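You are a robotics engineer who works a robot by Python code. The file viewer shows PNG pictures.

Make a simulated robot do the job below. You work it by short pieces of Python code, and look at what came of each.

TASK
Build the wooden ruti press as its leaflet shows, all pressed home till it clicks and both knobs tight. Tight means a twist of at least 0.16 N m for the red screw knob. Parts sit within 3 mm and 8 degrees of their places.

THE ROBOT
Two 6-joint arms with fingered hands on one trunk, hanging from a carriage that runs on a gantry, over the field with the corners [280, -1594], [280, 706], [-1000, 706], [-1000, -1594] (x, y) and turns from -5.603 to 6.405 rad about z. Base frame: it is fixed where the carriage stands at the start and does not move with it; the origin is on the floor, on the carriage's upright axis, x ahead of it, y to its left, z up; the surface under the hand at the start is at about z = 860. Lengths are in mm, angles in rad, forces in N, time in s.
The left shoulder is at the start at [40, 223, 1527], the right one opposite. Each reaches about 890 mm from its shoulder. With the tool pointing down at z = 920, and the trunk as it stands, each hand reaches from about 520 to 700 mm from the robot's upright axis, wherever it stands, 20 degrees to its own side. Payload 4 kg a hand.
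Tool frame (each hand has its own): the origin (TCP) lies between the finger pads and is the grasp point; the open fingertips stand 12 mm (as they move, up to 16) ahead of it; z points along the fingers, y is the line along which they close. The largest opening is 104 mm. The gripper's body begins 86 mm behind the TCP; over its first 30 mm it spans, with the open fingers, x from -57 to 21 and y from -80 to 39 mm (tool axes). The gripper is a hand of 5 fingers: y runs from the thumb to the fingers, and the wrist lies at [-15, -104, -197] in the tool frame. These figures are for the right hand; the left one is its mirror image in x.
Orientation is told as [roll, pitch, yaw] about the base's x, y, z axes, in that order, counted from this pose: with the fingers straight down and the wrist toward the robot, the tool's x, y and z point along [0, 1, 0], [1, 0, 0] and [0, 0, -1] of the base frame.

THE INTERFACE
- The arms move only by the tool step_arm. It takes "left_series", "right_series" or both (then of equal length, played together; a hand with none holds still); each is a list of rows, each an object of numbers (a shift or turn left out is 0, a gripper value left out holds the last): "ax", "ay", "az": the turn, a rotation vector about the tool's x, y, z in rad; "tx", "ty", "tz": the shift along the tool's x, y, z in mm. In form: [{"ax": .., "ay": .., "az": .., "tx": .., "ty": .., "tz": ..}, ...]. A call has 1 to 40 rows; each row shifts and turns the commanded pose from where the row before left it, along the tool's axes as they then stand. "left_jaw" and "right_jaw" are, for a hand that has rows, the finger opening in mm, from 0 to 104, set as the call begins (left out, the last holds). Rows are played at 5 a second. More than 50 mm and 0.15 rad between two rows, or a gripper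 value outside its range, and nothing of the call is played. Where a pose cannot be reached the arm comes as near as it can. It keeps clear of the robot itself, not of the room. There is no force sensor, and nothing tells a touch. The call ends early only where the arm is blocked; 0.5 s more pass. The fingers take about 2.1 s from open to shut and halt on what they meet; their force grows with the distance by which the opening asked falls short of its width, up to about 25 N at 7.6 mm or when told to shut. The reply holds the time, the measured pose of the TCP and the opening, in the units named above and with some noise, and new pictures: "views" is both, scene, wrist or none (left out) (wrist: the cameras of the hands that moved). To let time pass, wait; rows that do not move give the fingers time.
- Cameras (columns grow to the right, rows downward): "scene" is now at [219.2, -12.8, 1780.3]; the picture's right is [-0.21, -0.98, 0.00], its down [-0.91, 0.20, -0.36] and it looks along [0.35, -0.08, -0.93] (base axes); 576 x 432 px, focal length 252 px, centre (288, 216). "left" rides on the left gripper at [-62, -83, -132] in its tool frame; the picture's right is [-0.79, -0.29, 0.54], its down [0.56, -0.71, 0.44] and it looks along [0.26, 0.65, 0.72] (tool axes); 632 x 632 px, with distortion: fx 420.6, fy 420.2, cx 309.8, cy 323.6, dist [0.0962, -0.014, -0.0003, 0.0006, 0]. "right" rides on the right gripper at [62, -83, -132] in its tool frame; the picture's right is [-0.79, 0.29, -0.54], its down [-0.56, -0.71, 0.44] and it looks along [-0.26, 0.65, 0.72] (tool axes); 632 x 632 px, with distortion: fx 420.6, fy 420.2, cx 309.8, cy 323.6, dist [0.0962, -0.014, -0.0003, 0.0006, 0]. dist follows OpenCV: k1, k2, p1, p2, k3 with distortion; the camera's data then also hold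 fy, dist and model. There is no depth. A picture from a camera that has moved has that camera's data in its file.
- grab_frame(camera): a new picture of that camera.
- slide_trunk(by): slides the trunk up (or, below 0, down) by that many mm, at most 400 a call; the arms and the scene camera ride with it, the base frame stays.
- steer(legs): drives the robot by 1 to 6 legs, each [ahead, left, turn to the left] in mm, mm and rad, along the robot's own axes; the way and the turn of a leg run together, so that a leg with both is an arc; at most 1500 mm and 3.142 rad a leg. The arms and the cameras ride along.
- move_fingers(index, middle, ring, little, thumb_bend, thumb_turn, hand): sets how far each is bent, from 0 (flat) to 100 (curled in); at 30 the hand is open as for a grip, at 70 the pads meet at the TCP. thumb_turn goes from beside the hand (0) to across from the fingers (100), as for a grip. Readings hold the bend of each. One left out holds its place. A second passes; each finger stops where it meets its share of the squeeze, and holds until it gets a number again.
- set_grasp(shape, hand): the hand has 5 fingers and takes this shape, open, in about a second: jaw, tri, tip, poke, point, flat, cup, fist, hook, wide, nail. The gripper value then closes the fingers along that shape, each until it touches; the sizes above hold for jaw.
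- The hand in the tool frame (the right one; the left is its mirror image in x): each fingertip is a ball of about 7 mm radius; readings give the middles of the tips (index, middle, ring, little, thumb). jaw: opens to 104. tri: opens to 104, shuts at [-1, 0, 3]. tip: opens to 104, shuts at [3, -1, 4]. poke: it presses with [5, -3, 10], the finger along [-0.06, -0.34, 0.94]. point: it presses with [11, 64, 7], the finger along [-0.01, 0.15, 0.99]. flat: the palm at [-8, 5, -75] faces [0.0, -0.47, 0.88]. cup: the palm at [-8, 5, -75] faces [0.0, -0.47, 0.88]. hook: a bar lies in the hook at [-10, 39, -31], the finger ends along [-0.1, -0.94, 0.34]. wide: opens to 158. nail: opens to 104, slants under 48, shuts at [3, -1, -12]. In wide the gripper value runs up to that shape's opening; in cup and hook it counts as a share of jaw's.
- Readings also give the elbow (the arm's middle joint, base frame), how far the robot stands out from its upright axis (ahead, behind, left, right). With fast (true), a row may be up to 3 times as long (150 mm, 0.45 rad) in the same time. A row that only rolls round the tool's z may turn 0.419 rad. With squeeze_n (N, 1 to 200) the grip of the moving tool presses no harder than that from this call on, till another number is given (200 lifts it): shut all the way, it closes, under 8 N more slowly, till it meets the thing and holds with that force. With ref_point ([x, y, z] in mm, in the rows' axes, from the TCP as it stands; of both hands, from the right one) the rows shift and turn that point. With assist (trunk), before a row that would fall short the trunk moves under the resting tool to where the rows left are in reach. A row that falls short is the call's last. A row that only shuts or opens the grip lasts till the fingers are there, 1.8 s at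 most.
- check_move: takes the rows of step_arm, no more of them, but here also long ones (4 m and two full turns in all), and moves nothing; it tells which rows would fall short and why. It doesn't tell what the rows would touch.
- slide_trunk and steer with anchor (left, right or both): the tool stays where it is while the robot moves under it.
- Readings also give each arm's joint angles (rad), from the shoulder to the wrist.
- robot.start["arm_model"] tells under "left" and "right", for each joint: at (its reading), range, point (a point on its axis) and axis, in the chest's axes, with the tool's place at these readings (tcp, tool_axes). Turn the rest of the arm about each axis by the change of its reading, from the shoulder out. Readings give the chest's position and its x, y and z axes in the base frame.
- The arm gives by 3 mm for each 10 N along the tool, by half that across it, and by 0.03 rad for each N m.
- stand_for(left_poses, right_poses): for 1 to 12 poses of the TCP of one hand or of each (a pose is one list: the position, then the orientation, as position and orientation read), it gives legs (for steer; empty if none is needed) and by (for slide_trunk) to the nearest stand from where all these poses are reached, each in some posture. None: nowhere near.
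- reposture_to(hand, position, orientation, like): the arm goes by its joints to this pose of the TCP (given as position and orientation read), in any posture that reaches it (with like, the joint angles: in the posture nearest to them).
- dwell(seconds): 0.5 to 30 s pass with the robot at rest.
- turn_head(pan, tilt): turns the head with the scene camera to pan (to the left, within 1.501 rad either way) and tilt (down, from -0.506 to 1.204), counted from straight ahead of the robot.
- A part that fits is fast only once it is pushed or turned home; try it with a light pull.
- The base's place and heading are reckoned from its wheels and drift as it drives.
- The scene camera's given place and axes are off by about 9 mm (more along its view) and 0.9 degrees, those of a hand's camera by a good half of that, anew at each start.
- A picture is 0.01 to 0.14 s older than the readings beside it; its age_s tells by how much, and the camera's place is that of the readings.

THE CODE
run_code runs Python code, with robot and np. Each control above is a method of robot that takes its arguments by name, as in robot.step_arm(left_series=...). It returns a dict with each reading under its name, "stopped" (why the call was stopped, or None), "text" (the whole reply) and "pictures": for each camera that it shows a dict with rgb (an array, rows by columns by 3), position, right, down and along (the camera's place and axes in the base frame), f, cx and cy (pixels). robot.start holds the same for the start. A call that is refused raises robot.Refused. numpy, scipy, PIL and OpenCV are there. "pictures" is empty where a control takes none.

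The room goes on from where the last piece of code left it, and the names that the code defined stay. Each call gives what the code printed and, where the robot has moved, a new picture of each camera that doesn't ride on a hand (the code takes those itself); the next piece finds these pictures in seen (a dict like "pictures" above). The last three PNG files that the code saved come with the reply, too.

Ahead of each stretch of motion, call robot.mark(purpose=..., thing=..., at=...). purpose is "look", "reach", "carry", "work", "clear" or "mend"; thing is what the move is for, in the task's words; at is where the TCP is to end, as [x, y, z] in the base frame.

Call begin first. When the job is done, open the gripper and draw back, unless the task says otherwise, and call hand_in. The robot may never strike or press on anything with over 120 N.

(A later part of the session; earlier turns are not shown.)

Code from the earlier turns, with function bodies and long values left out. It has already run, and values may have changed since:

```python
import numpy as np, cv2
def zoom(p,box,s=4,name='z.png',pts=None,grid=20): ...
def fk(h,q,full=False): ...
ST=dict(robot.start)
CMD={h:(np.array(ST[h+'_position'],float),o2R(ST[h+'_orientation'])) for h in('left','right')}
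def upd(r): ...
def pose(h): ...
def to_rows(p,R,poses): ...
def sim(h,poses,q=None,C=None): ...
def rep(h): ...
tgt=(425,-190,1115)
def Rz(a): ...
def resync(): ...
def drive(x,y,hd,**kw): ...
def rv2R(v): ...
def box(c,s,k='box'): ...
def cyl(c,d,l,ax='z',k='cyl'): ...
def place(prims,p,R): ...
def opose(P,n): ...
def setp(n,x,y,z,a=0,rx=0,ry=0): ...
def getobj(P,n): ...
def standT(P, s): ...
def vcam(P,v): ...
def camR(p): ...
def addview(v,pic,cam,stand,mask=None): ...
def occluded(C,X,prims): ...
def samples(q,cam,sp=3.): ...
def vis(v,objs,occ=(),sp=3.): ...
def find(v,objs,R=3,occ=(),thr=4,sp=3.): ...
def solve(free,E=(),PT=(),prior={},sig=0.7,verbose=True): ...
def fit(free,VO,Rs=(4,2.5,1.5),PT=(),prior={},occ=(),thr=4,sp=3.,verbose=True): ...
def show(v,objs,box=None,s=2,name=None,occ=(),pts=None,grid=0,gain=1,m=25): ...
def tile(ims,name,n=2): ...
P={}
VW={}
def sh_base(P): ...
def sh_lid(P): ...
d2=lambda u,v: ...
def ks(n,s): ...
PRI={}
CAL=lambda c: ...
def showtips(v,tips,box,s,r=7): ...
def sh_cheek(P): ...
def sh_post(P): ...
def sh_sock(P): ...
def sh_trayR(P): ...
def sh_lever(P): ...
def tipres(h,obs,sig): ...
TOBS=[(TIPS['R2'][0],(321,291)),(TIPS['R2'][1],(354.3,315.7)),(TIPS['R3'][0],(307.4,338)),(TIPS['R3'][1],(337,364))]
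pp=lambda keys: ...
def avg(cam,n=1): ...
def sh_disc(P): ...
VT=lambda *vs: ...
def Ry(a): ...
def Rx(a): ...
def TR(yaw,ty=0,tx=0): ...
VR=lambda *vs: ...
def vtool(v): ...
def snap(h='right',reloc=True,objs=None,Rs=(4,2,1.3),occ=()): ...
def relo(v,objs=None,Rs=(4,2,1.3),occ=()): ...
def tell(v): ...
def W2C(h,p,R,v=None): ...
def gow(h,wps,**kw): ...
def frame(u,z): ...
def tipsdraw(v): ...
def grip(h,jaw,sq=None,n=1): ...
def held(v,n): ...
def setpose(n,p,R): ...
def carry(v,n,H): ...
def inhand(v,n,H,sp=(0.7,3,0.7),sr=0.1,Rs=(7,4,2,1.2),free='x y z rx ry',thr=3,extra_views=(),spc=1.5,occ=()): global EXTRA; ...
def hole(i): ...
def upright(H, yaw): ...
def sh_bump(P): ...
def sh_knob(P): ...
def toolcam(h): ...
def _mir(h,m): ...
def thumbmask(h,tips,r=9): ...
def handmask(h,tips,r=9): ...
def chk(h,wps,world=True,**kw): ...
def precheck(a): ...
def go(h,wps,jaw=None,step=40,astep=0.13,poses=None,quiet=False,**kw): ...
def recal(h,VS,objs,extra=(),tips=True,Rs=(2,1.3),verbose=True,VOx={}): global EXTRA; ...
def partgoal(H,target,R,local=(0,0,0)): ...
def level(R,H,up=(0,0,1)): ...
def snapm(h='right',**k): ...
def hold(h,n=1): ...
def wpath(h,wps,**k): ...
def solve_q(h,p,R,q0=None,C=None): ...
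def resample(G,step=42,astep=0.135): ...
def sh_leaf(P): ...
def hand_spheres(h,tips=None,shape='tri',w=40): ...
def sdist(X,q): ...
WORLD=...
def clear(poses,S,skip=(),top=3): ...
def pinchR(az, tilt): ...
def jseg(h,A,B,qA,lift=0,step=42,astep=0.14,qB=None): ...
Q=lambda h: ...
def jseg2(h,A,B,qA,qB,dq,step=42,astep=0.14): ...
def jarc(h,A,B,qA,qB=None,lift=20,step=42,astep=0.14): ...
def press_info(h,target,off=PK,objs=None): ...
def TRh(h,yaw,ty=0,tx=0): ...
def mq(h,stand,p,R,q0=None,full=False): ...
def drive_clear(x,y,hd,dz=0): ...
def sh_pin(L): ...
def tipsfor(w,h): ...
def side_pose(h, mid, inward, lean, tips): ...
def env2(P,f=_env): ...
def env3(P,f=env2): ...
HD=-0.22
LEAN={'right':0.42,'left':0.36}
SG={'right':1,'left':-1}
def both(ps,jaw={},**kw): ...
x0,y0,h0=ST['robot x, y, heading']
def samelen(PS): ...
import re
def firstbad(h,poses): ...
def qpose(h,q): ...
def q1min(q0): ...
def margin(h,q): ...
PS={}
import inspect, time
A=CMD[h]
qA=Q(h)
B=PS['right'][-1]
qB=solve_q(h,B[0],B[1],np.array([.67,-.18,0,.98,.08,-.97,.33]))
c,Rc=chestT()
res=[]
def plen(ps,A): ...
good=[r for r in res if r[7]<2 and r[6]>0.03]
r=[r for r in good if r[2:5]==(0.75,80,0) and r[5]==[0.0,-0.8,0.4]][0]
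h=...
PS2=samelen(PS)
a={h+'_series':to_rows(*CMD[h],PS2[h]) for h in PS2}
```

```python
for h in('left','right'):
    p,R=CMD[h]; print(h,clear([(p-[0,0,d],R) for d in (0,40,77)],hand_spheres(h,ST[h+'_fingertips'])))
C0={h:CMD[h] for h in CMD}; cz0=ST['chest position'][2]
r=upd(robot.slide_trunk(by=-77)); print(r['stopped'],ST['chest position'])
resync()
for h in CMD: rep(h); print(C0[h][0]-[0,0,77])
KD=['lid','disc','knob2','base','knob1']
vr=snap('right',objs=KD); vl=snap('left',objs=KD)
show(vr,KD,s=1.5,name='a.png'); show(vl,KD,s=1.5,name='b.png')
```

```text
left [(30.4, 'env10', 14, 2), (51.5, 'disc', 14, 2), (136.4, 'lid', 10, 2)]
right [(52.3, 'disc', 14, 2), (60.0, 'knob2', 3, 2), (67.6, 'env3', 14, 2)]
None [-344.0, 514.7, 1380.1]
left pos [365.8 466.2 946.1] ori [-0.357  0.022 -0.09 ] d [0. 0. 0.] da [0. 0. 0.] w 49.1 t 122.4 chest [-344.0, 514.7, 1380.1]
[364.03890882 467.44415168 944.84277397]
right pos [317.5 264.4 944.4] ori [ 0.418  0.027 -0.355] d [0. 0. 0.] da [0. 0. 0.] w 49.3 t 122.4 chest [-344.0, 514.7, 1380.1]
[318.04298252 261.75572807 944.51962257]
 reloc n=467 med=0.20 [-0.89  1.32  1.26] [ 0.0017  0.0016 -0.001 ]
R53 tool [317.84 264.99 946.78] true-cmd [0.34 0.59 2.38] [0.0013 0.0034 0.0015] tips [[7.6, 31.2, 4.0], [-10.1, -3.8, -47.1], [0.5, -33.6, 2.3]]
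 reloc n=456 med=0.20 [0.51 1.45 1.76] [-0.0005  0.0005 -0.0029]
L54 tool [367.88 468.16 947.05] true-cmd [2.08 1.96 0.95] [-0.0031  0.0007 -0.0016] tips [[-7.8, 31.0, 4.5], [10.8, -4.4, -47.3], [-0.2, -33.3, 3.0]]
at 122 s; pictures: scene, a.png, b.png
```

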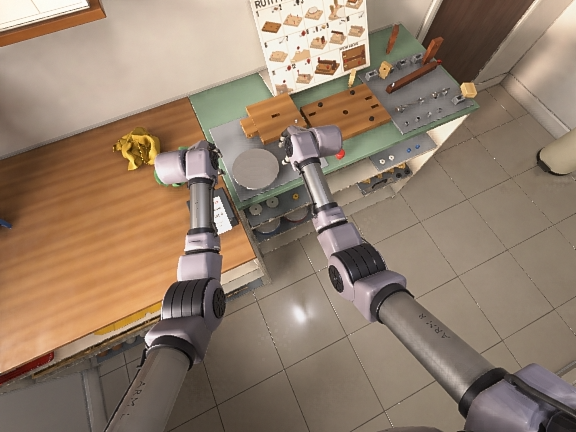

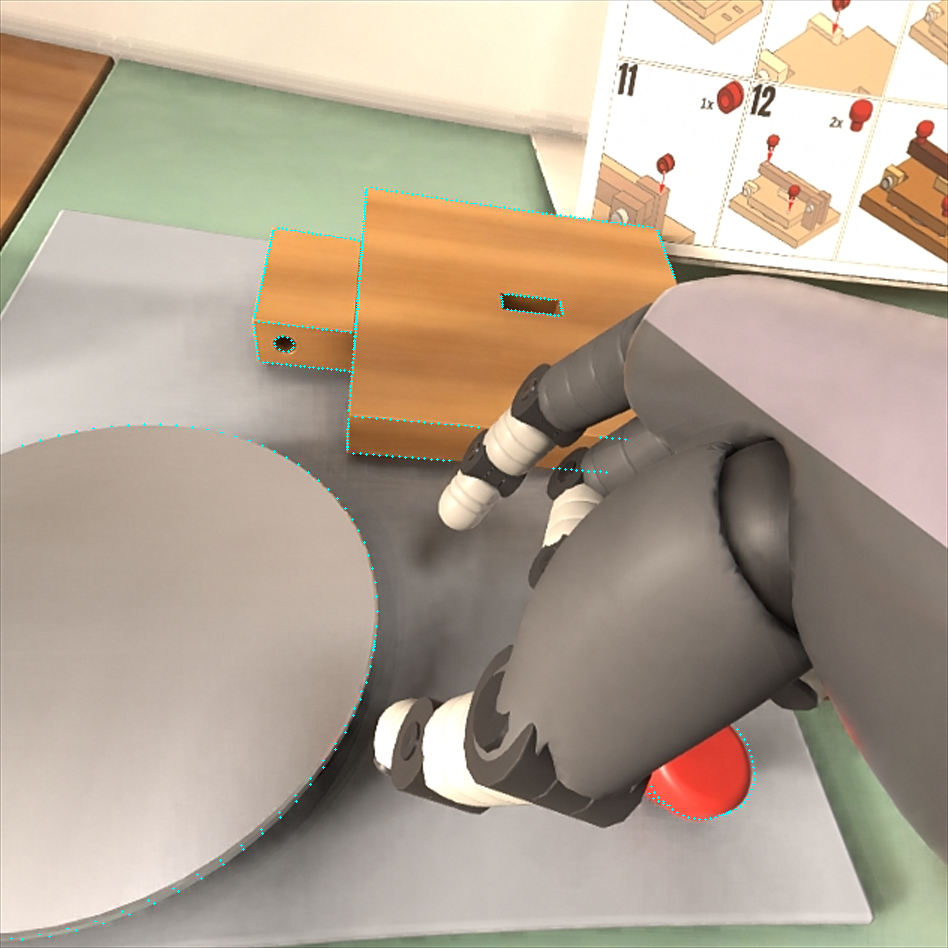

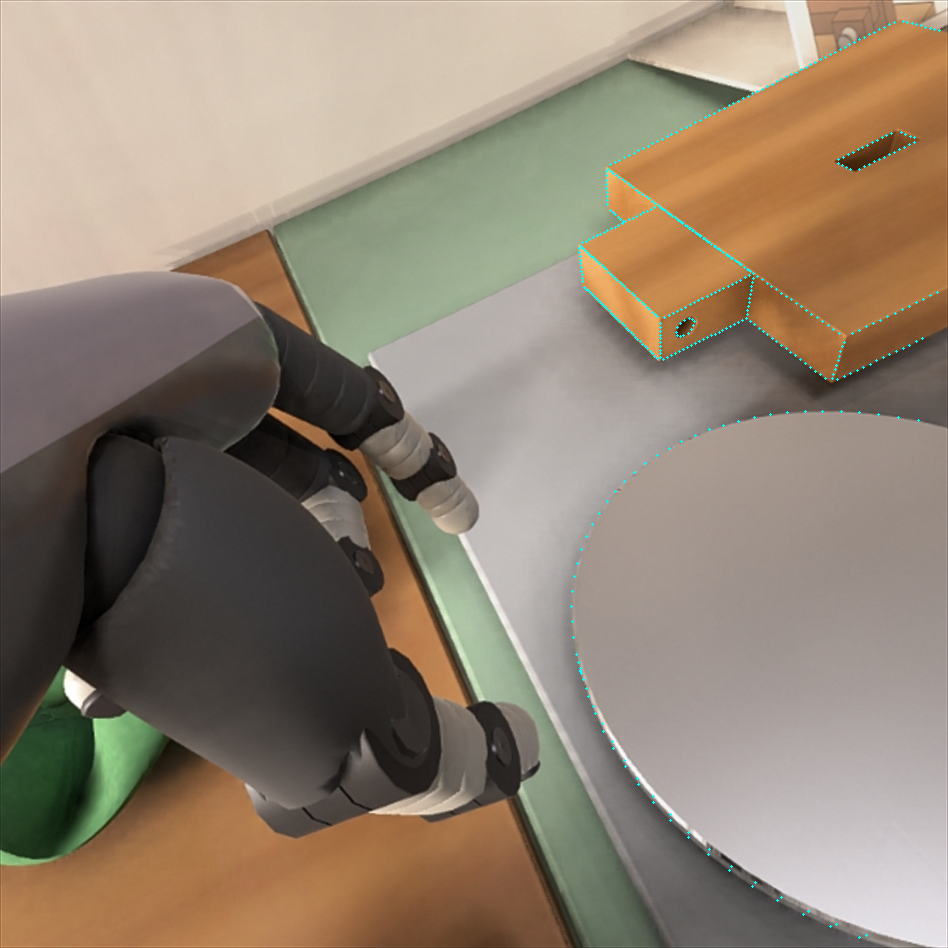

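```python
print({k:round(P[k],2) for k in P if k.startswith('disc') or k.startswith('dc')})
print([ (k,round(P[k],4)) for k in CAL('left')])
print({k:(v['cam'],v.get('st')) for k,v in VW.items() if v['cam']=='left'})
print(TOBS if len(str(TOBS))<1500 else type(TOBS))
```

```text
{'disc.x': 340.97, 'disc.y': 364.67, 'disc.z': 888.54, 'disc.a': 0.0, 'disc.rx': 0.0, 'disc.ry': 0.0}
[('left.t0', 2.9061), ('left.t1', 3.082), ('left.t2', 4.5865), ('left.r0', 0.0012), ('left.r1', -0.0061), ('left.r2', 0.0093)]
{'L47': ('left', None), 'L50': ('left', None), 'L54': ('left', None)}
[([11.5, 57.9, 3.1], (321, 291)), ([-9.6, 58.8, 3.3], (354.3, 315.7)), ([8.1, 29.8, 4.8], (307.4, 338)), ([-10.0, 28.3, 4.1], (337, 364))]
at 122 s; pictures: none, as the robot has not moved
```

```python
print(P['dd'],P['dt'],[(k,round(P[k],4)) for k in CAL('right')])
for v in ('R53','L54'): print(v,tipsdraw(v).round(1))
ims=[]
for v in ('R53','L54'):
    im=VW[v]['img'] if 'img' in VW[v] else None
    print(VW[v].keys())
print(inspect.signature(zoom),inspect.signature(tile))
```

```text
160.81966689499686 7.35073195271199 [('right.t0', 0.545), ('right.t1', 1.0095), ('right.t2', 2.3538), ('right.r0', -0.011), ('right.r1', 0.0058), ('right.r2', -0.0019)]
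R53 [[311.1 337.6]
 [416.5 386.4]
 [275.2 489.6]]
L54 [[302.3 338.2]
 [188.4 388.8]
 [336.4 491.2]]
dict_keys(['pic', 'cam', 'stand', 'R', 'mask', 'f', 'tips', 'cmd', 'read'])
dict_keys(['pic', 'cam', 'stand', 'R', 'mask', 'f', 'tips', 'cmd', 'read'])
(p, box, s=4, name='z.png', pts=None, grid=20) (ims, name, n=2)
at 122 s; pictures: none, as the robot has not moved
```

```python
ims=[]
for v,bx in (('R53',(270,300,350,380)),('L54',(265,300,345,380)),('R53',(235,450,315,530)),('L54',(300,450,380,530))):
    ims.append(zoom(VW[v]['pic'],bx,s=7,name='z.png',pts=tipsdraw(v)[[0,2]],grid=10))
tile(ims,'a.png',2)
```

```text
at 122 s; pictures: z.png, a.png
```

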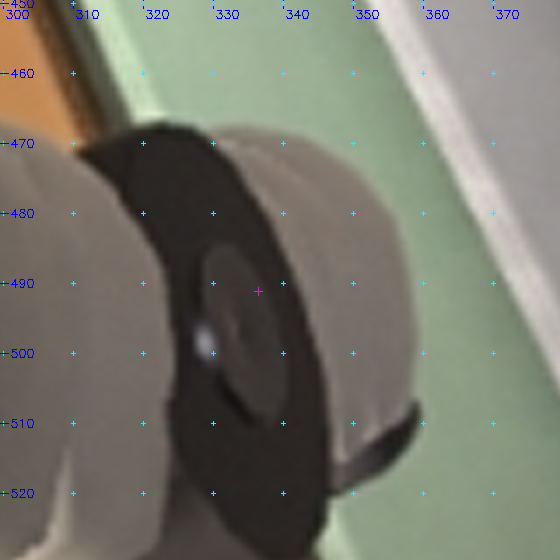

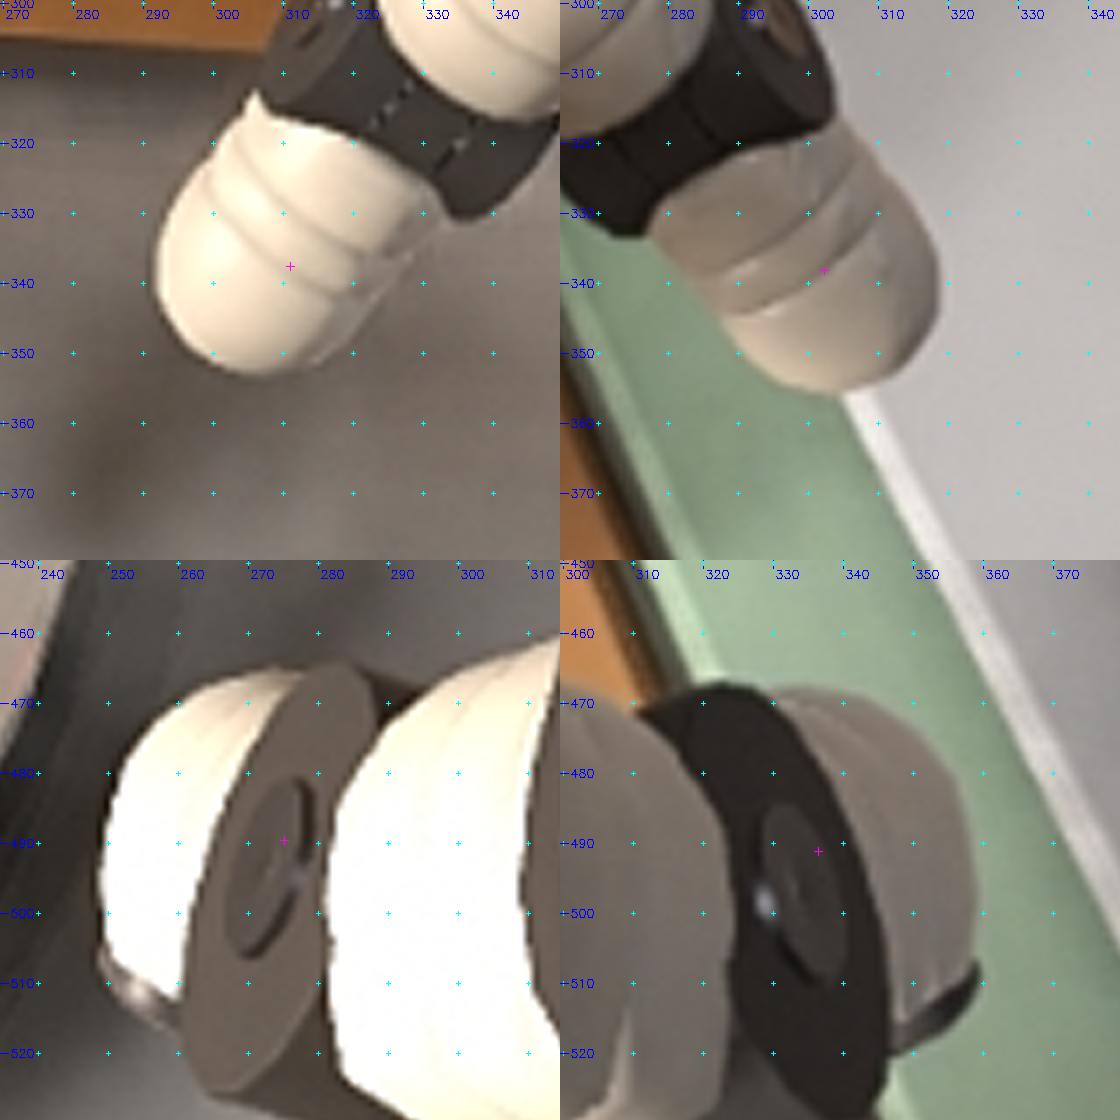

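```python
fit(ks('disc','x y z')+['dd']+VT('R53','L54')+VR('R53','L54'),{'R53':KD,'L54':KD},Rs=(2,1.3),prior={**PRI,'disc.z':(888.5,1),'dd':(160,0.5)},sp=3)
tell('R53'); tell('L54')
DC=np.array([P['disc.x'],P['disc.y'],P['disc.z']]); print(DC)
INW={h:SG[h]*np.array([-np.sin(HD),np.cos(HD),0]) for h in SG}
def dpose(h,d,z,c=None,inw=None):
    c=DC if c is None else c; inw=INW[h] if inw is None else inw
    return side_pose(h,np.r_[(c-inw*d)[:2],z],inw,LEAN[h],np.array(ST[h+'_fingertips']))
for h in SG:
    for d,z in((90,905),(88,883),(80,883)):
        g=dpose(h,d,z); print(h,d,g[0].round(1),clear(g,hand_spheres(h,ST[h+'_fingertips']),top=4),sim(h,[W2C(h,*g)]))
```

```text
edges {'R53': (466, 0.18), 'L54': (458, 0.18)} pts 
disc.x=340.68(0.15)  disc.y=363.90(0.12)  disc.z=888.17(0.29)  dd=160.64(0.21)  R53.t0=-0.85(0.16)  R53.t1=0.56(0.28)  R53.t2=1.61(0.21)  L54.t0=0.07(0.23)  L54.t1=0.64(0.26)  L54.t2=1.15(0.30)  R53.r0=0.0011(0.0009)  R53.r1=0.0027(0.0007)  R53.r2=0.0021(0.0006)  L54.r0=-0.0006(0.0008)  L54.r1=-0.0007(0.0009)  L54.r2=-0.0003(0.0008)
R53 tool [317.81 264.38 947.07] true-cmd [ 0.31 -0.02  2.67] [0.0007 0.0046 0.0046] tips [[7.6, 31.2, 4.0], [-10.1, -3.8, -47.1], [0.5, -33.6, 2.3]]
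L54 tool [367.6  467.54 946.54] true-cmd [1.8  1.34 0.44] [-0.0032 -0.0005  0.001 ] tips [[-7.8, 31.0, 4.5], [10.8, -4.4, -47.3], [-0.2, -33.3, 3.0]]
[340.68439615 363.89900796 888.17050297]
right 90 [320.6 271.  906.2] [(14.8, 'disc', 14, 0), (26.3, 'knob2', 3, 0), (29.0, 'env3', 14, 0), (55.3, 'lid', 0, 0)] {'margin': np.float64(0.13), 'err': np.float64(0.0), 'jump': np.float64(0.17), 'q': array([ 0.69, -0.19,  0.  ,  0.83,  0.1 , -0.82,  0.29])}
right 88 [321.  272.9 884.2] [(5.5, 'disc', 14, 0), (7.0, 'env3', 14, 0), (11.8, 'knob2', 3, 0), (51.1, 'lid', 0, 0)] {'margin': np.float64(0.14), 'err': np.float64(0.0), 'jump': np.float64(0.29), 'q': array([ 0.71, -0.18,  0.  ,  0.71,  0.11, -0.73,  0.28])}
right 80 [322.8 280.7 884.2] [(-1.9, 'disc', 14, 0), (7.0, 'env3', 14, 0), (18.2, 'knob2', 3, 0), (49.4, 'lid', 0, 0)] {'margin': np.float64(0.13), 'err': np.float64(0.0), 'jump': np.float64(0.3), 'q': array([ 0.72, -0.2 ,  0.  ,  0.7 ,  0.09, -0.72,  0.29])}
left 90 [362.  456.6 907.1] [(14.8, 'disc', 14, 0), (18.2, 'env10', 4, 0), (120.9, 'lid', 0, 0), (255.0, 'knob2', 14, 0)] {'margin': np.float64(0.11), 'err': np.float64(0.0), 'jump': np.float64(0.14), 'q': array([ 0.7 , -0.21,  0.  ,  0.82,  0.  , -0.84,  0.31])}
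left 88 [361.6 454.7 885.1] [(5.5, 'disc', 14, 0), (7.8, 'env3', 10, 0), (118.0, 'lid', 0, 0), (253.0, 'knob2', 14, 0)] {'margin': np.float64(0.12), 'err': np.float64(0.0), 'jump': np.float64(0.25), 'q': array([ 0.72, -0.2 ,  0.  ,  0.71,  0.01, -0.75,  0.31])}
left 80 [359.8 446.9 885.1] [(-2.0, 'disc', 14, 0), (7.0, 'env3', 14, 0), (112.6, 'lid', 0, 0), (245.0, 'knob2', 14, 0)] {'margin': np.float64(0.11), 'err': np.float64(0.0), 'jump': np.float64(0.26), 'q': array([ 0.72, -0.22,  0.  ,  0.69, -0.01, -0.74,  0.33])}
at 122 s; pictures: none, as the robot has not moved
```

```python
PSx={h:wpath(h,[(*dpose(h,91,906),20),(*dpose(h,87,883.5),11)]) for h in SG}
for h in SG: print(h,clear(PSx[h],hand_spheres(h,ST[h+'_fingertips'])))
both(samelen(PSx))
def tipsw(v):
    p,R=vtool(v); return p+VW[v]['tips'][[0,4]]@R.T
vr=snap('right',objs=KD); vl=snap('left',objs=KD)
for v in(vr,vl): T=tipsw(v); print(v,T.round(1).tolist(),np.linalg.norm((T-DC)[:,:2],axis=1).round(1))
tile([show(vr,KD,s=1.2),show(vl,KD,s=1.2)],'a.png',2)
```

```text
right [(4.6, 'disc', 14, 5), (4.7, 'env3', 14, 5), (11.3, 'knob2', 3, 5)]
left [(3.2, 'disc', 10, 5), (7.8, 'env3', 14, 5), (117.1, 'lid', 0, 5)]
right pos [320.3 274.8 881.8] ori [ 0.416  0.018 -0.329] d [-0.6  0.9 -0.2] da [-0.004  0.003  0.006] w 49.3 t 124.2 chest [-344.3, 514.8, 1380.0]
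left pos [359.5 453.  884.5] ori [-0.358  0.023 -0.099] d [-0.1  0.6 -0.6] da [-0.001  0.002  0.004] w 49.1 t 124.2 chest [-344.3, 514.8, 1380.0]
 reloc n=584 med=0.21 [-1.53 -0.88  0.61] [0.0008 0.0025 0.0027]
R55 tool [320.53 274.2  882.41] true-cmd [-0.4   0.29  0.38] [-0.0026  0.0032  0.0069] tips [[7.6, 31.2, 4.0], [-10.1, -3.8, -47.1], [0.5, -33.6, 2.3]]
 reloc n=398 med=0.26 [-0.1  -0.51  0.2 ] [-0.001  -0.0006  0.0002]
L56 tool [360.79 454.08 884.34] true-cmd [ 1.21  1.7  -0.79] [-0.0032  0.0027  0.0054] tips [[-7.8, 31.0, 4.5], [10.8, -4.4, -47.3], [-0.2, -33.3, 3.0]]
R55 [[352.8, 272.3, 881.3], [289.1, 286.3, 881.1]] [92.4 93.1]
L56 [[390.7, 442.2, 882.2], [327.5, 456.1, 882.4]] [93.  93.1]
at 124 s; pictures: scene, a.png
```

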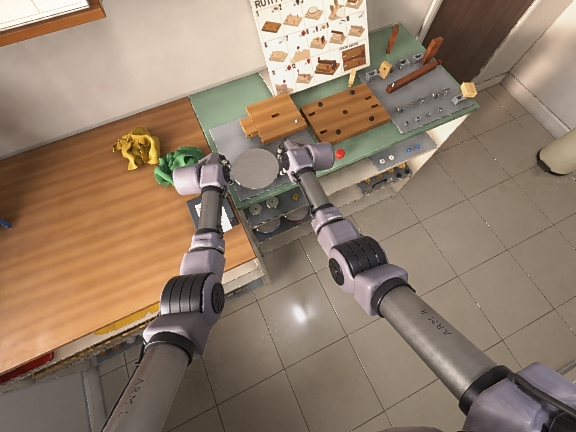

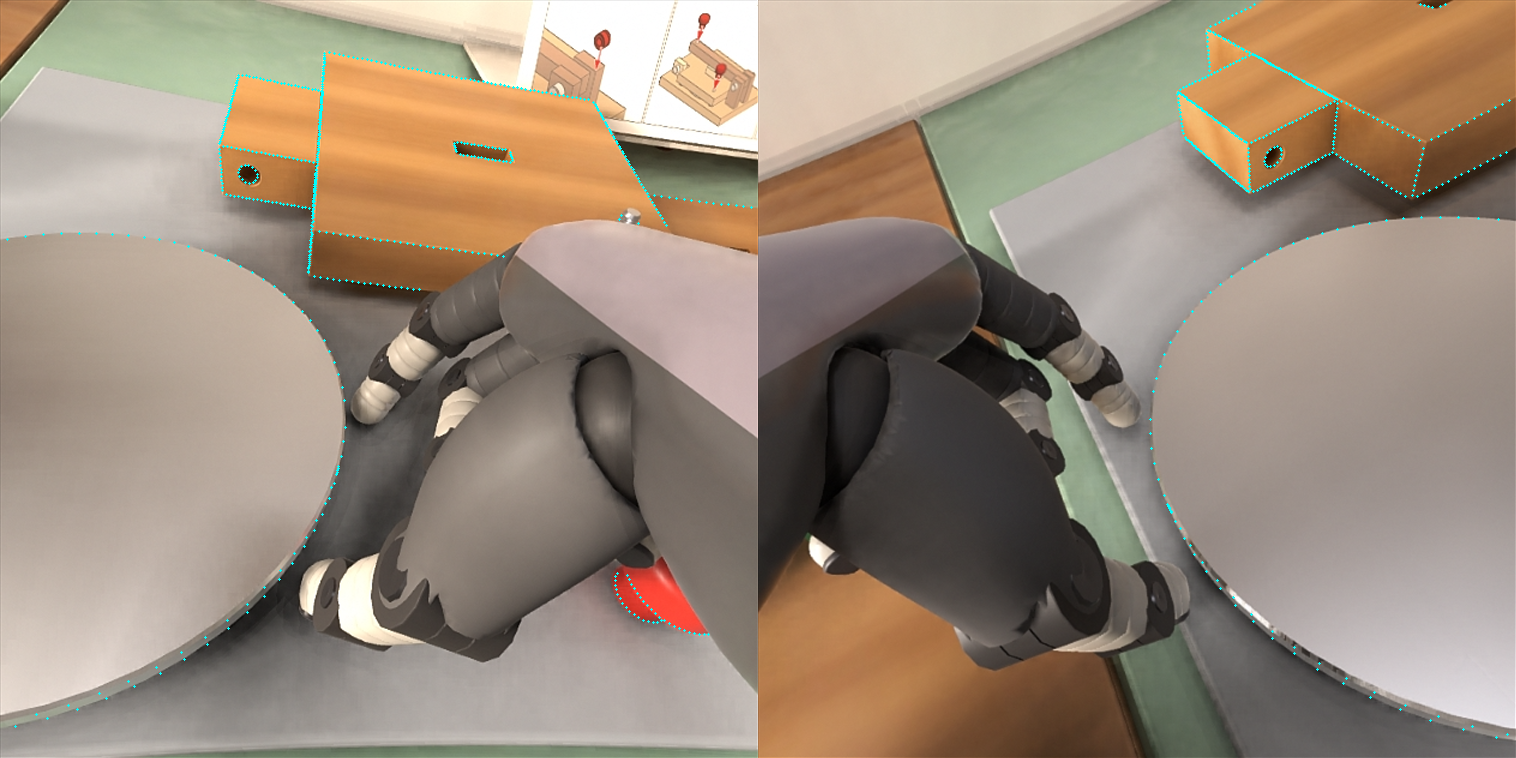

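```python
T0={h:np.array(ST[h+'_fingertips']) for h in SG}
def dpose(h,d,z,c=None,inw=None):
    c=DC if c is None else c; inw=INW[h] if inw is None else inw
    return side_pose(h,np.r_[(c-inw*d)[:2],z],inw,LEAN[h],T0[h])
PSx={h:wpath(h,[(*dpose(h,82.5,883.2),5),(*dpose(h,76.5,883.2),2.1)]) for h in SG}
both(samelen(PSx))
def disc_look(objs,free='x y z rx ry',Rs=(4,2,1.3)):
    vr=snap('right',objs=objs); vl=snap('left',objs=objs)
    fit(ks('disc',free),{vr:['disc'],vl:['disc']},Rs=Rs,sp=3)
    c,Rd=opose(P,'disc')
    for v in(vr,vl): T=(tipsw(v)-c)@Rd; print(v,'tips rel disc',T.round(1).tolist(),'r',np.linalg.norm(T[:,:2],axis=1).round(1))
    tile([show(vr,objs+['disc'],s=1.2),show(vl,objs+['disc'],s=1.2)],'a.png',2)
    return vr,vl
vr,vl=disc_look(['lid','base','knob2'])
```

```text
right pos [323.3 281.7 885.4] ori [ 0.422  0.016 -0.332] d [-0.6 -2.1  1.4] da [-0.003 -0.002  0.005] w 50.2 t 125.5 chest [-344.3, 514.7, 1380.0]
left pos [359.8 444.4 884.3] ori [-0.357  0.014 -0.096] d [ 1.9  2.6 -1.8] da [-0.001 -0.003  0.011] w 49.6 t 125.5 chest [-344.3, 514.7, 1380.0]
 reloc n=477 med=0.21 [-1.53  0.65  0.95] [0.0008 0.0027 0.0047]
R57 tool [322.73 280.9  885.93] true-cmd [-1.21 -2.95  1.92] [-0.0011  0.0002  0.007 ] tips [[8.2, 31.7, 4.3], [-10.1, -3.8, -47.1], [-1.3, -32.3, 2.6]]
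 reloc n=352 med=0.37 [-0.29 -0.89  0.66] [-0.0026 -0.0004 -0.0004]
L58 tool [361.48 444.9  884.49] true-cmd [ 3.61  3.13 -1.58] [-0.0041 -0.0026  0.0085] tips [[-7.8, 31.0, 4.5], [10.8, -4.4, -47.3], [1.2, -32.2, 3.1]]
edges {'R57': (64, 0.14), 'L58': (52, 0.38)} pts 
disc.x=340.69(0.11)  disc.y=363.71(0.05)  disc.z=888.56(0.43)  disc.rx=0.0050(0.0026)  disc.ry=0.0017(0.0047)
R57 tips rel disc [[15.0, -84.4, -3.3], [-48.6, -72.5, -4.7]] r [85.7 87.3]
L58 tips rel disc [[50.7, 69.3, -6.2], [-11.3, 84.4, -7.4]] r [85.9 85.1]
at 125 s; pictures: scene, a.png
```

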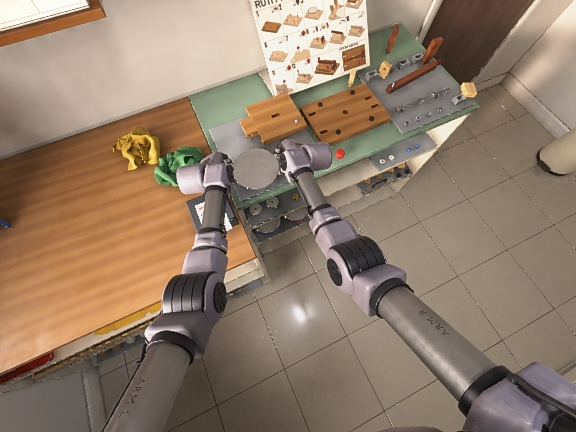

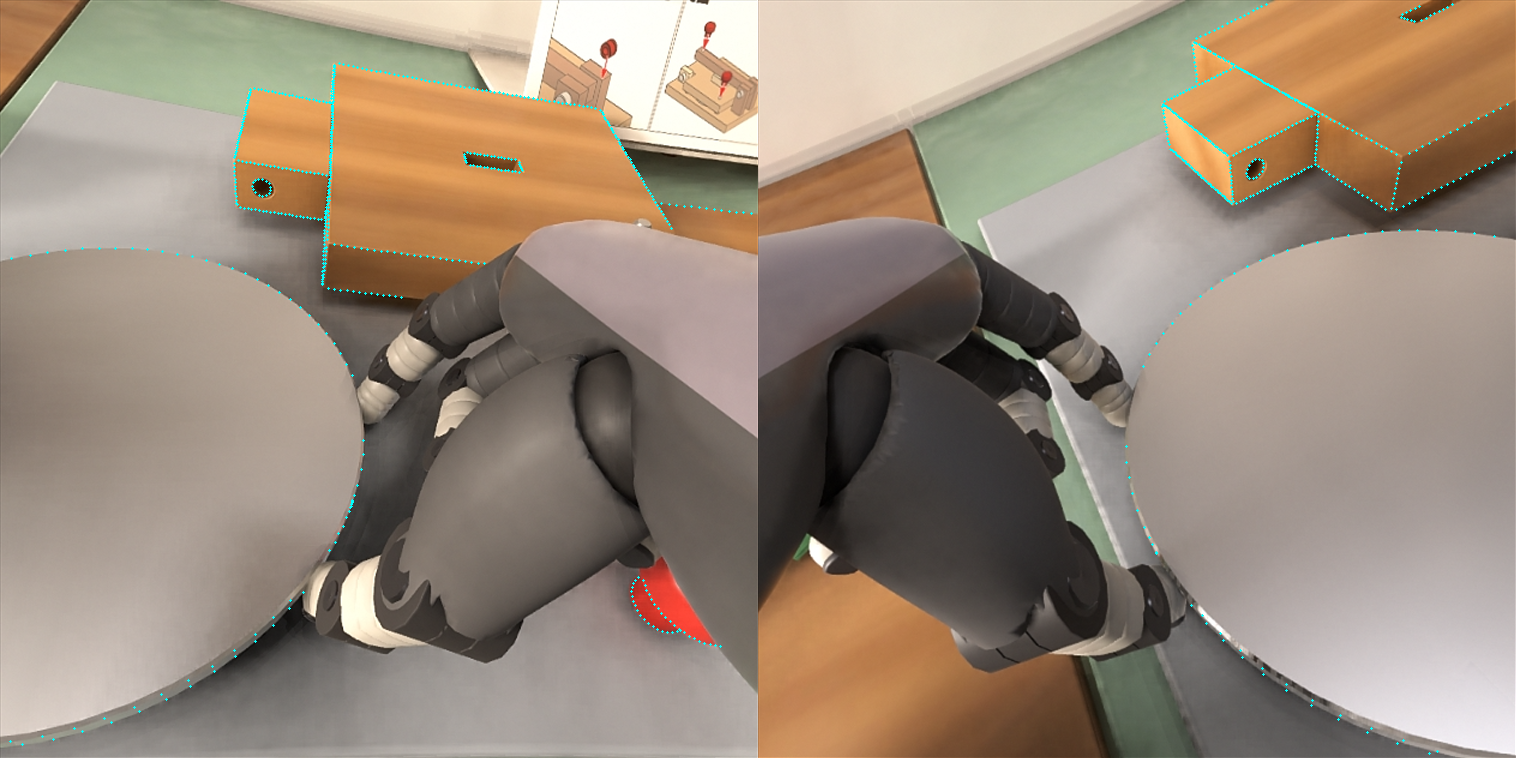

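```python
robot.mark(purpose='carry',thing='metal disc',at=[420,-115,900])
PSx={}
for h in SG:
    p,R=CMD[h]; p1=p+INW[h]*1.6
    PSx[h]=[(p1,R)]+[(p1+[0,0,z],R) for z in(2,6,12,20)]
both(PSx)
P['disc.z']+=19
vr,vl=disc_look(['lid','base','knob2'],Rs=(7,4,2,1.3))
```

```text
right pos [322.1 282.  902.5] ori [ 0.421  0.017 -0.33 ] d [-2.2 -3.4 -1.5] da [-0.003 -0.001  0.007] w 51.3 t 127.0 chest [-344.4, 514.5, 1379.7]
left pos [357.3 444.6 903.3] ori [-0.353  0.014 -0.1  ] d [-0.2  4.4 -2.8] da [ 0.003 -0.004  0.007] w 51.2 t 127.0 chest [-344.4, 514.5, 1379.7]
 reloc n=444 med=0.19 [-0.53 -0.45  1.16] [0.0001 0.0033 0.0045]
R59 tool [322.69 281.31 904.44] true-cmd [-1.59 -4.09  0.43] [-0.0031  0.0023  0.0099] tips [[8.2, 31.7, 4.3], [-10.1, -3.8, -47.1], [-1.3, -32.3, 2.6]]
 reloc n=376 med=0.18 [-0.04 -0.05  0.83] [-0.0011 -0.0011 -0.0009]
L60 tool [360.1  445.2  903.33] true-cmd [ 2.58  4.99 -2.74] [ 0.0002 -0.0045  0.0066] tips [[-8.1, 31.9, 3.6], [10.8, -4.4, -47.3], [1.2, -32.2, 3.1]]
edges {'R59': (56, 0.2), 'L60': (58, 0.38)} pts 
disc.x=340.55(0.15)  disc.y=363.73(0.06)  disc.z=905.66(0.48)  disc.rx=0.0043(0.0026)  disc.ry=-0.0007(0.0053)
R59 tips rel disc [[15.1, -83.9, -2.1], [-48.5, -72.1, -3.1]] r [85.2 87. ]
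L60 tips rel disc [[50.4, 69.5, -3.6], [-12.5, 84.7, -5.6]] r [85.8 85.7]
at 127 s; pictures: scene, a.png
```

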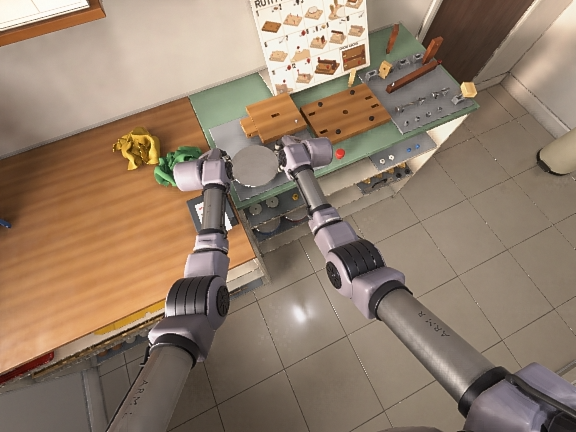

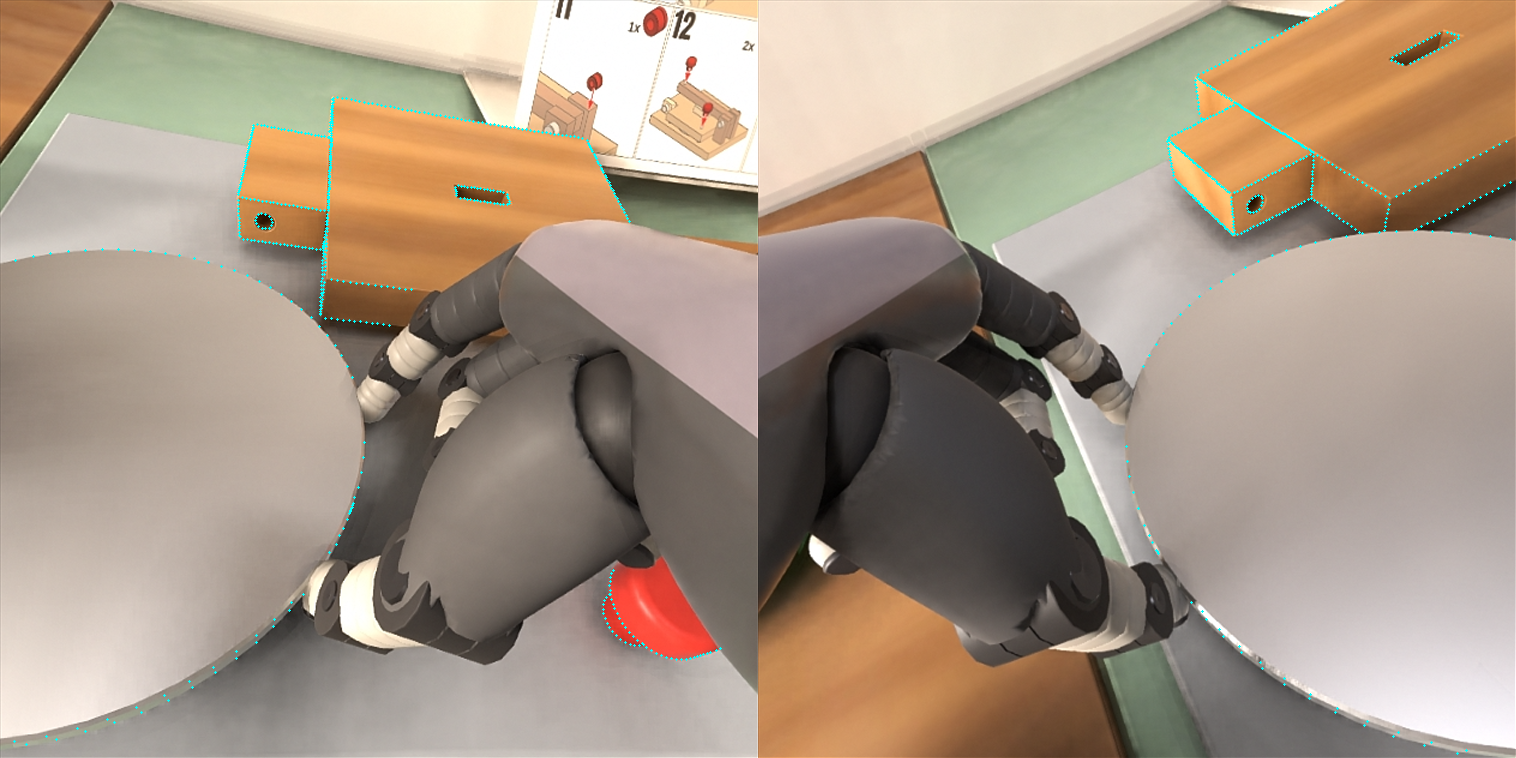

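```python
def disc_in(v):
    p,R=vtool(v); c,Rd=opose(P,'disc'); return R.T@(c-p),R.T@Rd[:,2]
print(disc_in(vr),disc_in(vl))
print([hole(i).round(1) for i in range(4)] if True else '')
x0,y0,h0=ST['robot x, y, heading']; rel=Rz(-h0)[:2,:2]@(np.array([P['disc.x']-P['st3.x'],P['disc.y']-P['st3.y']])-[x0,y0]); print(rel)
BC=np.array([P['base.x'],P['base.y'],P['base.z']]); tgt=BC[:2]-rel; print(tgt)
import cv2
a=VW['R57']['pic']['rgb']; b=VW['R59']['pic']['rgb']; c_=VW['L58']['pic']['rgb']; d_=VW['L60']['pic']['rgb']
tile([zoom(VW[v]['pic'],bx,s=5,grid=10) for v,bx in(('R57',(220,410,320,530)),('R59',(220,410,320,530)),('L58',(290,410,390,530)),('L60',(290,410,390,530)))],'a.png',4)
```

```text
(array([76.91357266, -9.59856136, 33.23568635]), array([ 0.40381967, -0.01905472, -0.91464014])) (array([-78.57802632, -11.30448333,  26.89765201]), array([-0.35264448, -0.01329555, -0.93566292]))
Traceback (most recent call last):
  File "code108", line 4, in <module>
    print([hole(i).round(1) for i in range(4)] if True else '')
           ~~~~^^^
  File "code29", line 26, in hole
    p,R=opose(P,'base'); return p+R@np.array({1:(70,70,0),2:(-70,70,0),3:(70,-70,0),4:(-70,-70,0)}[i])
                                             ~~~~~~~~~~~~~~~~~~~~~~~~~~~~~~~~~~~~~~~~~~~~~~~~~~~~~^^^
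KeyError: 0
at 127 s; pictures: none, as the robot has not moved
```

```python
x0,y0,h0=ST['robot x, y, heading']; rel=Rz(-h0)[:2,:2]@(np.array([P['disc.x']-P['st3.x'],P['disc.y']-P['st3.y']])-[x0,y0]); print(rel)
BC=np.array([P['base.x'],P['base.y'],P['base.z']]); tgt=BC[:2]-rel; print(tgt)
tile([zoom(VW[v]['pic'],bx,s=5,grid=10) for v,bx in(('R57',(230,400,310,530)),('R59',(230,400,310,530)),('L58',(300,400,380,530)),('L60',(300,400,380,530)))],'a.png',4)
```

```text
[7.02804539e+02 3.44007334e-01]
[-282.61345549  -34.00192373]
at 127 s; pictures: z.png, a.png
```

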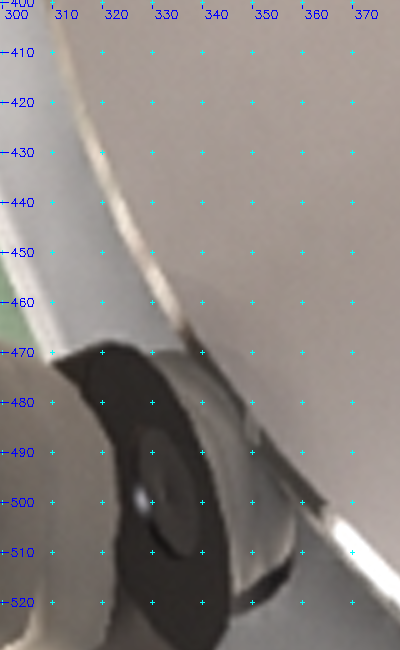

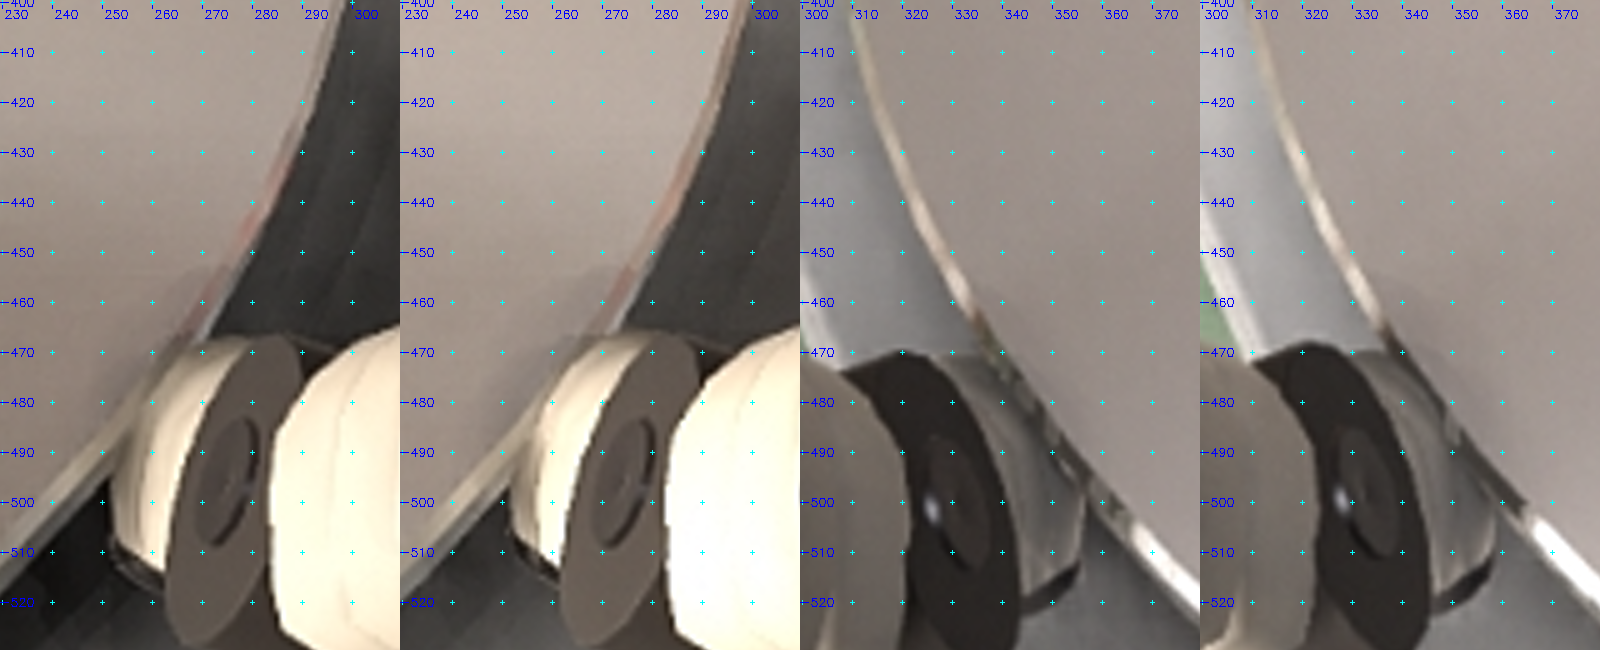

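```python
PSx={h:[(CMD[h][0]+[0,0,z],CMD[h][1]) for z in(8,20,32,40)] for h in SG}
both(PSx)
P['disc.z']+=40
Hd=disc_in(vr)[0]; 
WORLD.remove('disc')
print(drive_clear(tgt[0],tgt[1],0))
vr=snap('right',objs=['lid','base','knob2','knob1']); vl=snap('left',objs=['lid','base','knob2'])
print(ST['left_fingertips'][0],ST['left_fingertips'][4],ST['right_fingertips'][0],ST['right_fingertips'][4])
tile([zoom(VW[v]['pic'],bx,s=5,grid=10) for v,bx in(('R59',(230,400,310,530)),(vr,(230,400,310,530)),('L60',(300,400,380,530)),(vl,(300,400,380,530)))],'a.png',4)
```

```text
right pos [322.4 281.9 942.8] ori [ 0.42   0.018 -0.331] d [-1.9 -3.5 -1.2] da [-0.004  0.001  0.006] w 50.4 t 128.5 chest [-344.3, 514.6, 1379.7]
left pos [357.6 445.  943.1] ori [-0.351  0.015 -0.101] d [ 0.1  4.8 -3. ] da [ 0.005 -0.003  0.006] w 49.7 t 128.5 chest [-344.3, 514.6, 1379.7]
{'left': ([(21.0, 'lid', 10, 17), (38.6, 'env10', 14, 0)], array([420.,  50., 943.])), 'right': ([(34.6, 'knob2', 14, 6), (37.7, 'bump1', 14, 15)], array([ 421., -117.,  943.]))}
 reloc n=405 med=0.19 [-0.1  -0.91  1.71] [-0.0006  0.0017  0.0016]
R61 tool [322.47 281.04 944.02] true-cmd [-1.81 -4.37 -0.  ] [-0.0038  0.0036  0.0111] tips [[8.0, 30.7, 3.8], [-10.1, -3.8, -47.1], [-0.3, -32.8, 2.8]]
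 reloc n=317 med=0.17 [-1.47  0.04 -0.84] [-0.001   0.0003 -0.0004]
L62 tool [359.85 445.99 944.08] true-cmd [ 2.33  5.78 -1.99] [ 0.0014 -0.0022  0.0042] tips [[-8.0, 30.9, 3.9], [10.8, -4.4, -47.3], [0.2, -33.1, 2.7]]
[-8.0, 30.9, 3.9] [0.2, -33.1, 2.7] [8.0, 30.7, 3.8] [-0.3, -32.8, 2.8]
at 128 s; pictures: scene, z.png, a.png
```

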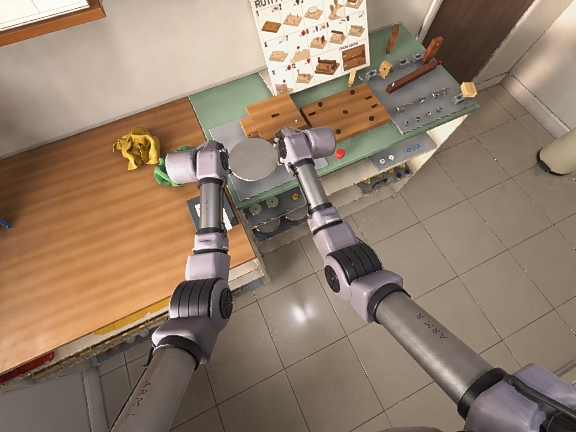

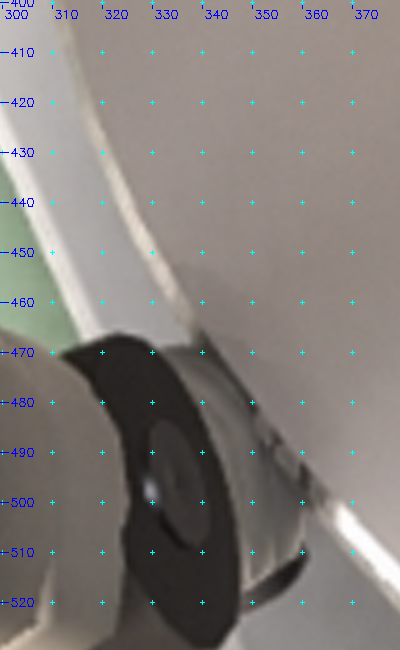

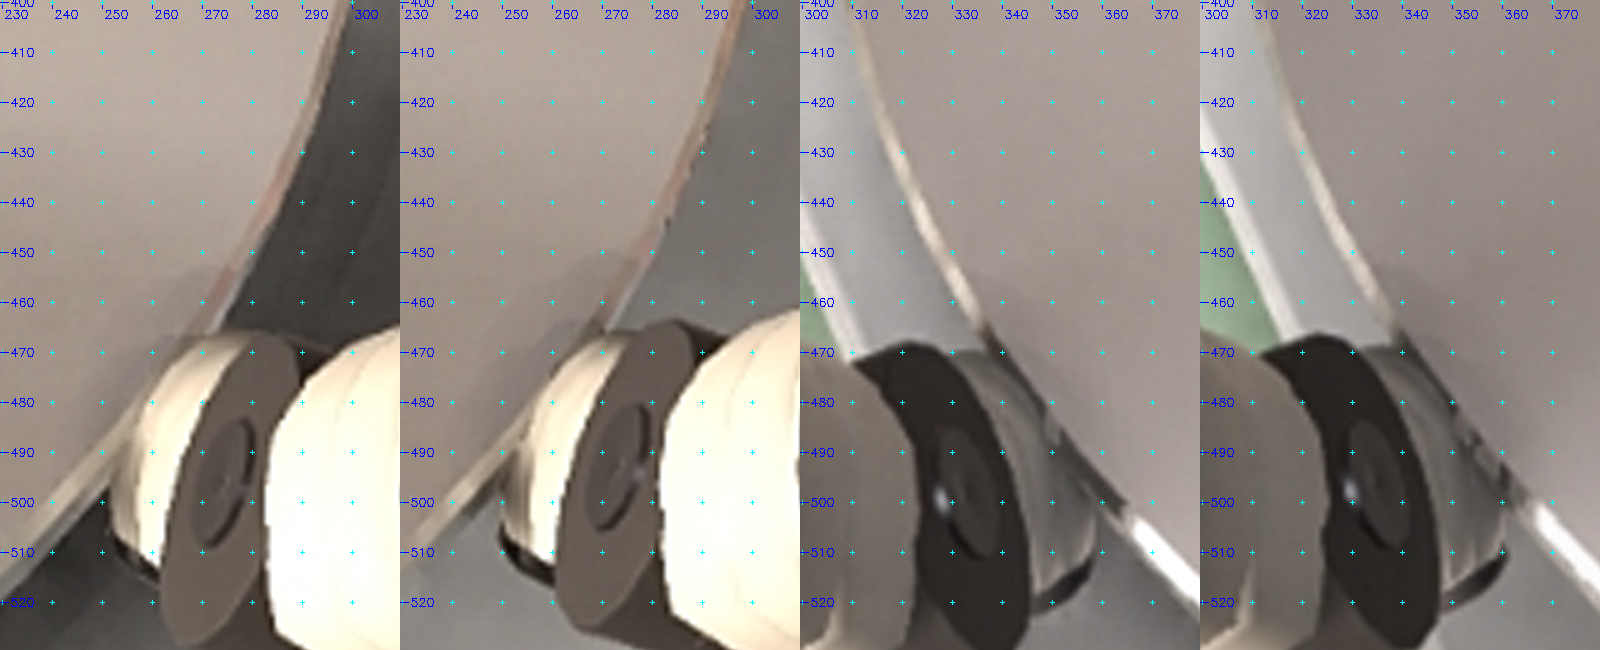

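```python
def cmdtips():
    t=robot.check_move(left_series=[dict(tx=0.)],right_series=[dict(tx=0.)])['text']; out={}
    for h in('left','right'):
        m=re.search(h+r' fingertips at the last pose[^:]*: (\[\[.*?\]\])',t); out[h]=np.array(eval(m.group(1)))
    return out
def cmdoff():
    ct=cmdtips(); o={}
    for h in ct:
        p,R=pose(h); o[h]=(ct[h]-(p+np.array(ST[h+'_fingertips'])@R.T)).mean(0).round(1)
    return o
print('before',cmdoff())
drive(tgt[0],tgt[1],0.0); CUR='st4'
print('after',cmdoff())
for h in SG: rep(h)
```

```text
before {'left': array([ 0.6, -4.5,  1.1]), 'right': array([1.4, 5.1, 1.8])}
None [-280.7, -34.5, -0.005] [-281.9, -34.6, 1380.4]
after {'left': array([ 0.9, -5.5,  1.4]), 'right': array([-0.8,  5.3,  2. ])}
right pos [ 420.4 -121.5  942.4] ori [ 0.419  0.02  -0.119] d [0. 0. 0.] da [0. 0. 0.] w 49.1 t 148.0 chest [-281.9, -34.6, 1380.4]
left pos [419.4  47.9 942.8] ori [-0.352  0.018  0.114] d [0. 0. 0.] da [0. 0. 0.] w 49.5 t 148.0 chest [-281.9, -34.6, 1380.4]
at 148 s; pictures: scene
```

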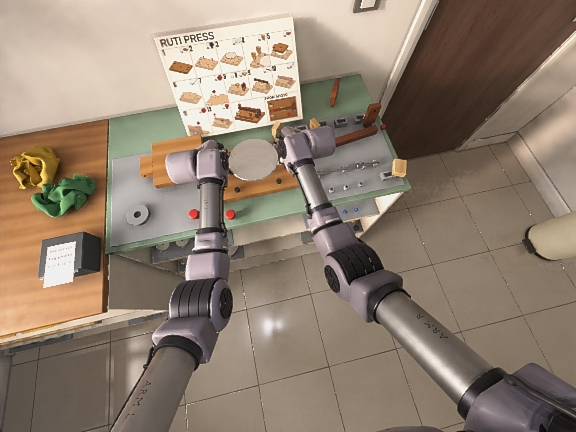

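```python
for k in ks('st4','x y a'): P.setdefault(k,0.)
v=snap('scene'); fit(ks('st4','x y a'),{v:['knob1','knob2','trayR','lever','base']},Rs=(3,2,1.3),prior={'st4.x':(0,3),'st4.y':(0,3),'st4.a':(0,0.005)})
setp('disc',420.2,-35,945.5)
KC=['base','lid','cheek1','bump1','bump3','leaf']
vr=snap('right',objs=['base','lid','cheek1','bump1','bump3'],occ=['disc']); vl=snap('left',objs=['base','lid','cheek1','bump1','bump3'],occ=['disc'])
fit(ks('disc','x y z rx ry'),{vr:['disc'],vl:['disc']},Rs=(7,4,2,1.3),sp=3)
c,Rd=opose(P,'disc')
for v in(vr,vl): T=(tipsw(v)-c)@Rd; print(v,'tips rel disc',T.round(1).tolist(),'r',np.linalg.norm(T[:,:2],axis=1).round(1))
tile([show(v,KC+['disc'],s=1.3) for v in(vr,vl)],'a.png',2)
tile([zoom(VW[v]['pic'],bx,s=5,grid=10) for v,bx in(('R61',(230,400,310,530)),(vr,(230,400,310,530)),('L62',(300,400,380,530)),(vl,(300,400,380,530)))],'b.png',4)
```

```text
edges {'S63': (316, 0.34)} pts 
st4.x=-0.48(0.37)  st4.y=1.05(0.40)  st4.a=-0.0007(0.0013)
 reloc n=68 med=0.21 [-0.04 -0.66 -0.01] [-0.0006 -0.0005  0.0004]
R64 tool [ 419.28 -121.25  942.65] true-cmd [-1.12  0.25  0.25] [-0.0007 -0.0024 -0.002 ] tips [[9.1, 30.8, 6.5], [-10.1, -3.8, -47.1], [0.2, -33.1, 3.6]]
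 reloc n=245 med=0.18 [ 0.02 -1.89  0.09] [-0.0021 -0.0002  0.0012]
L65 tool [420.62  46.78 942.97] true-cmd [ 1.22 -1.12  0.17] [-0.0036 -0.0028 -0.0018] tips [[-8.0, 30.9, 3.9], [10.8, -4.4, -47.3], [0.2, -33.1, 2.7]]
edges {'L65': (27, 0.61), 'R64': (48, 0.27)} pts 
disc.x=420.16(0.16)  disc.y=-34.87(0.06)  disc.z=947.37(0.60)  disc.rx=0.0281(0.0058)  disc.ry=0.0243(0.0059)
R64 tips rel disc [[31.1, -79.4, -4.5], [-33.4, -80.9, -5.9]] r [85.3 87.6]
L65 tips rel disc [[32.3, 76.1, -7.1], [-32.2, 77.0, -9.4]] r [82.7 83.4]
at 148 s; pictures: a.png, z.png, b.png
```

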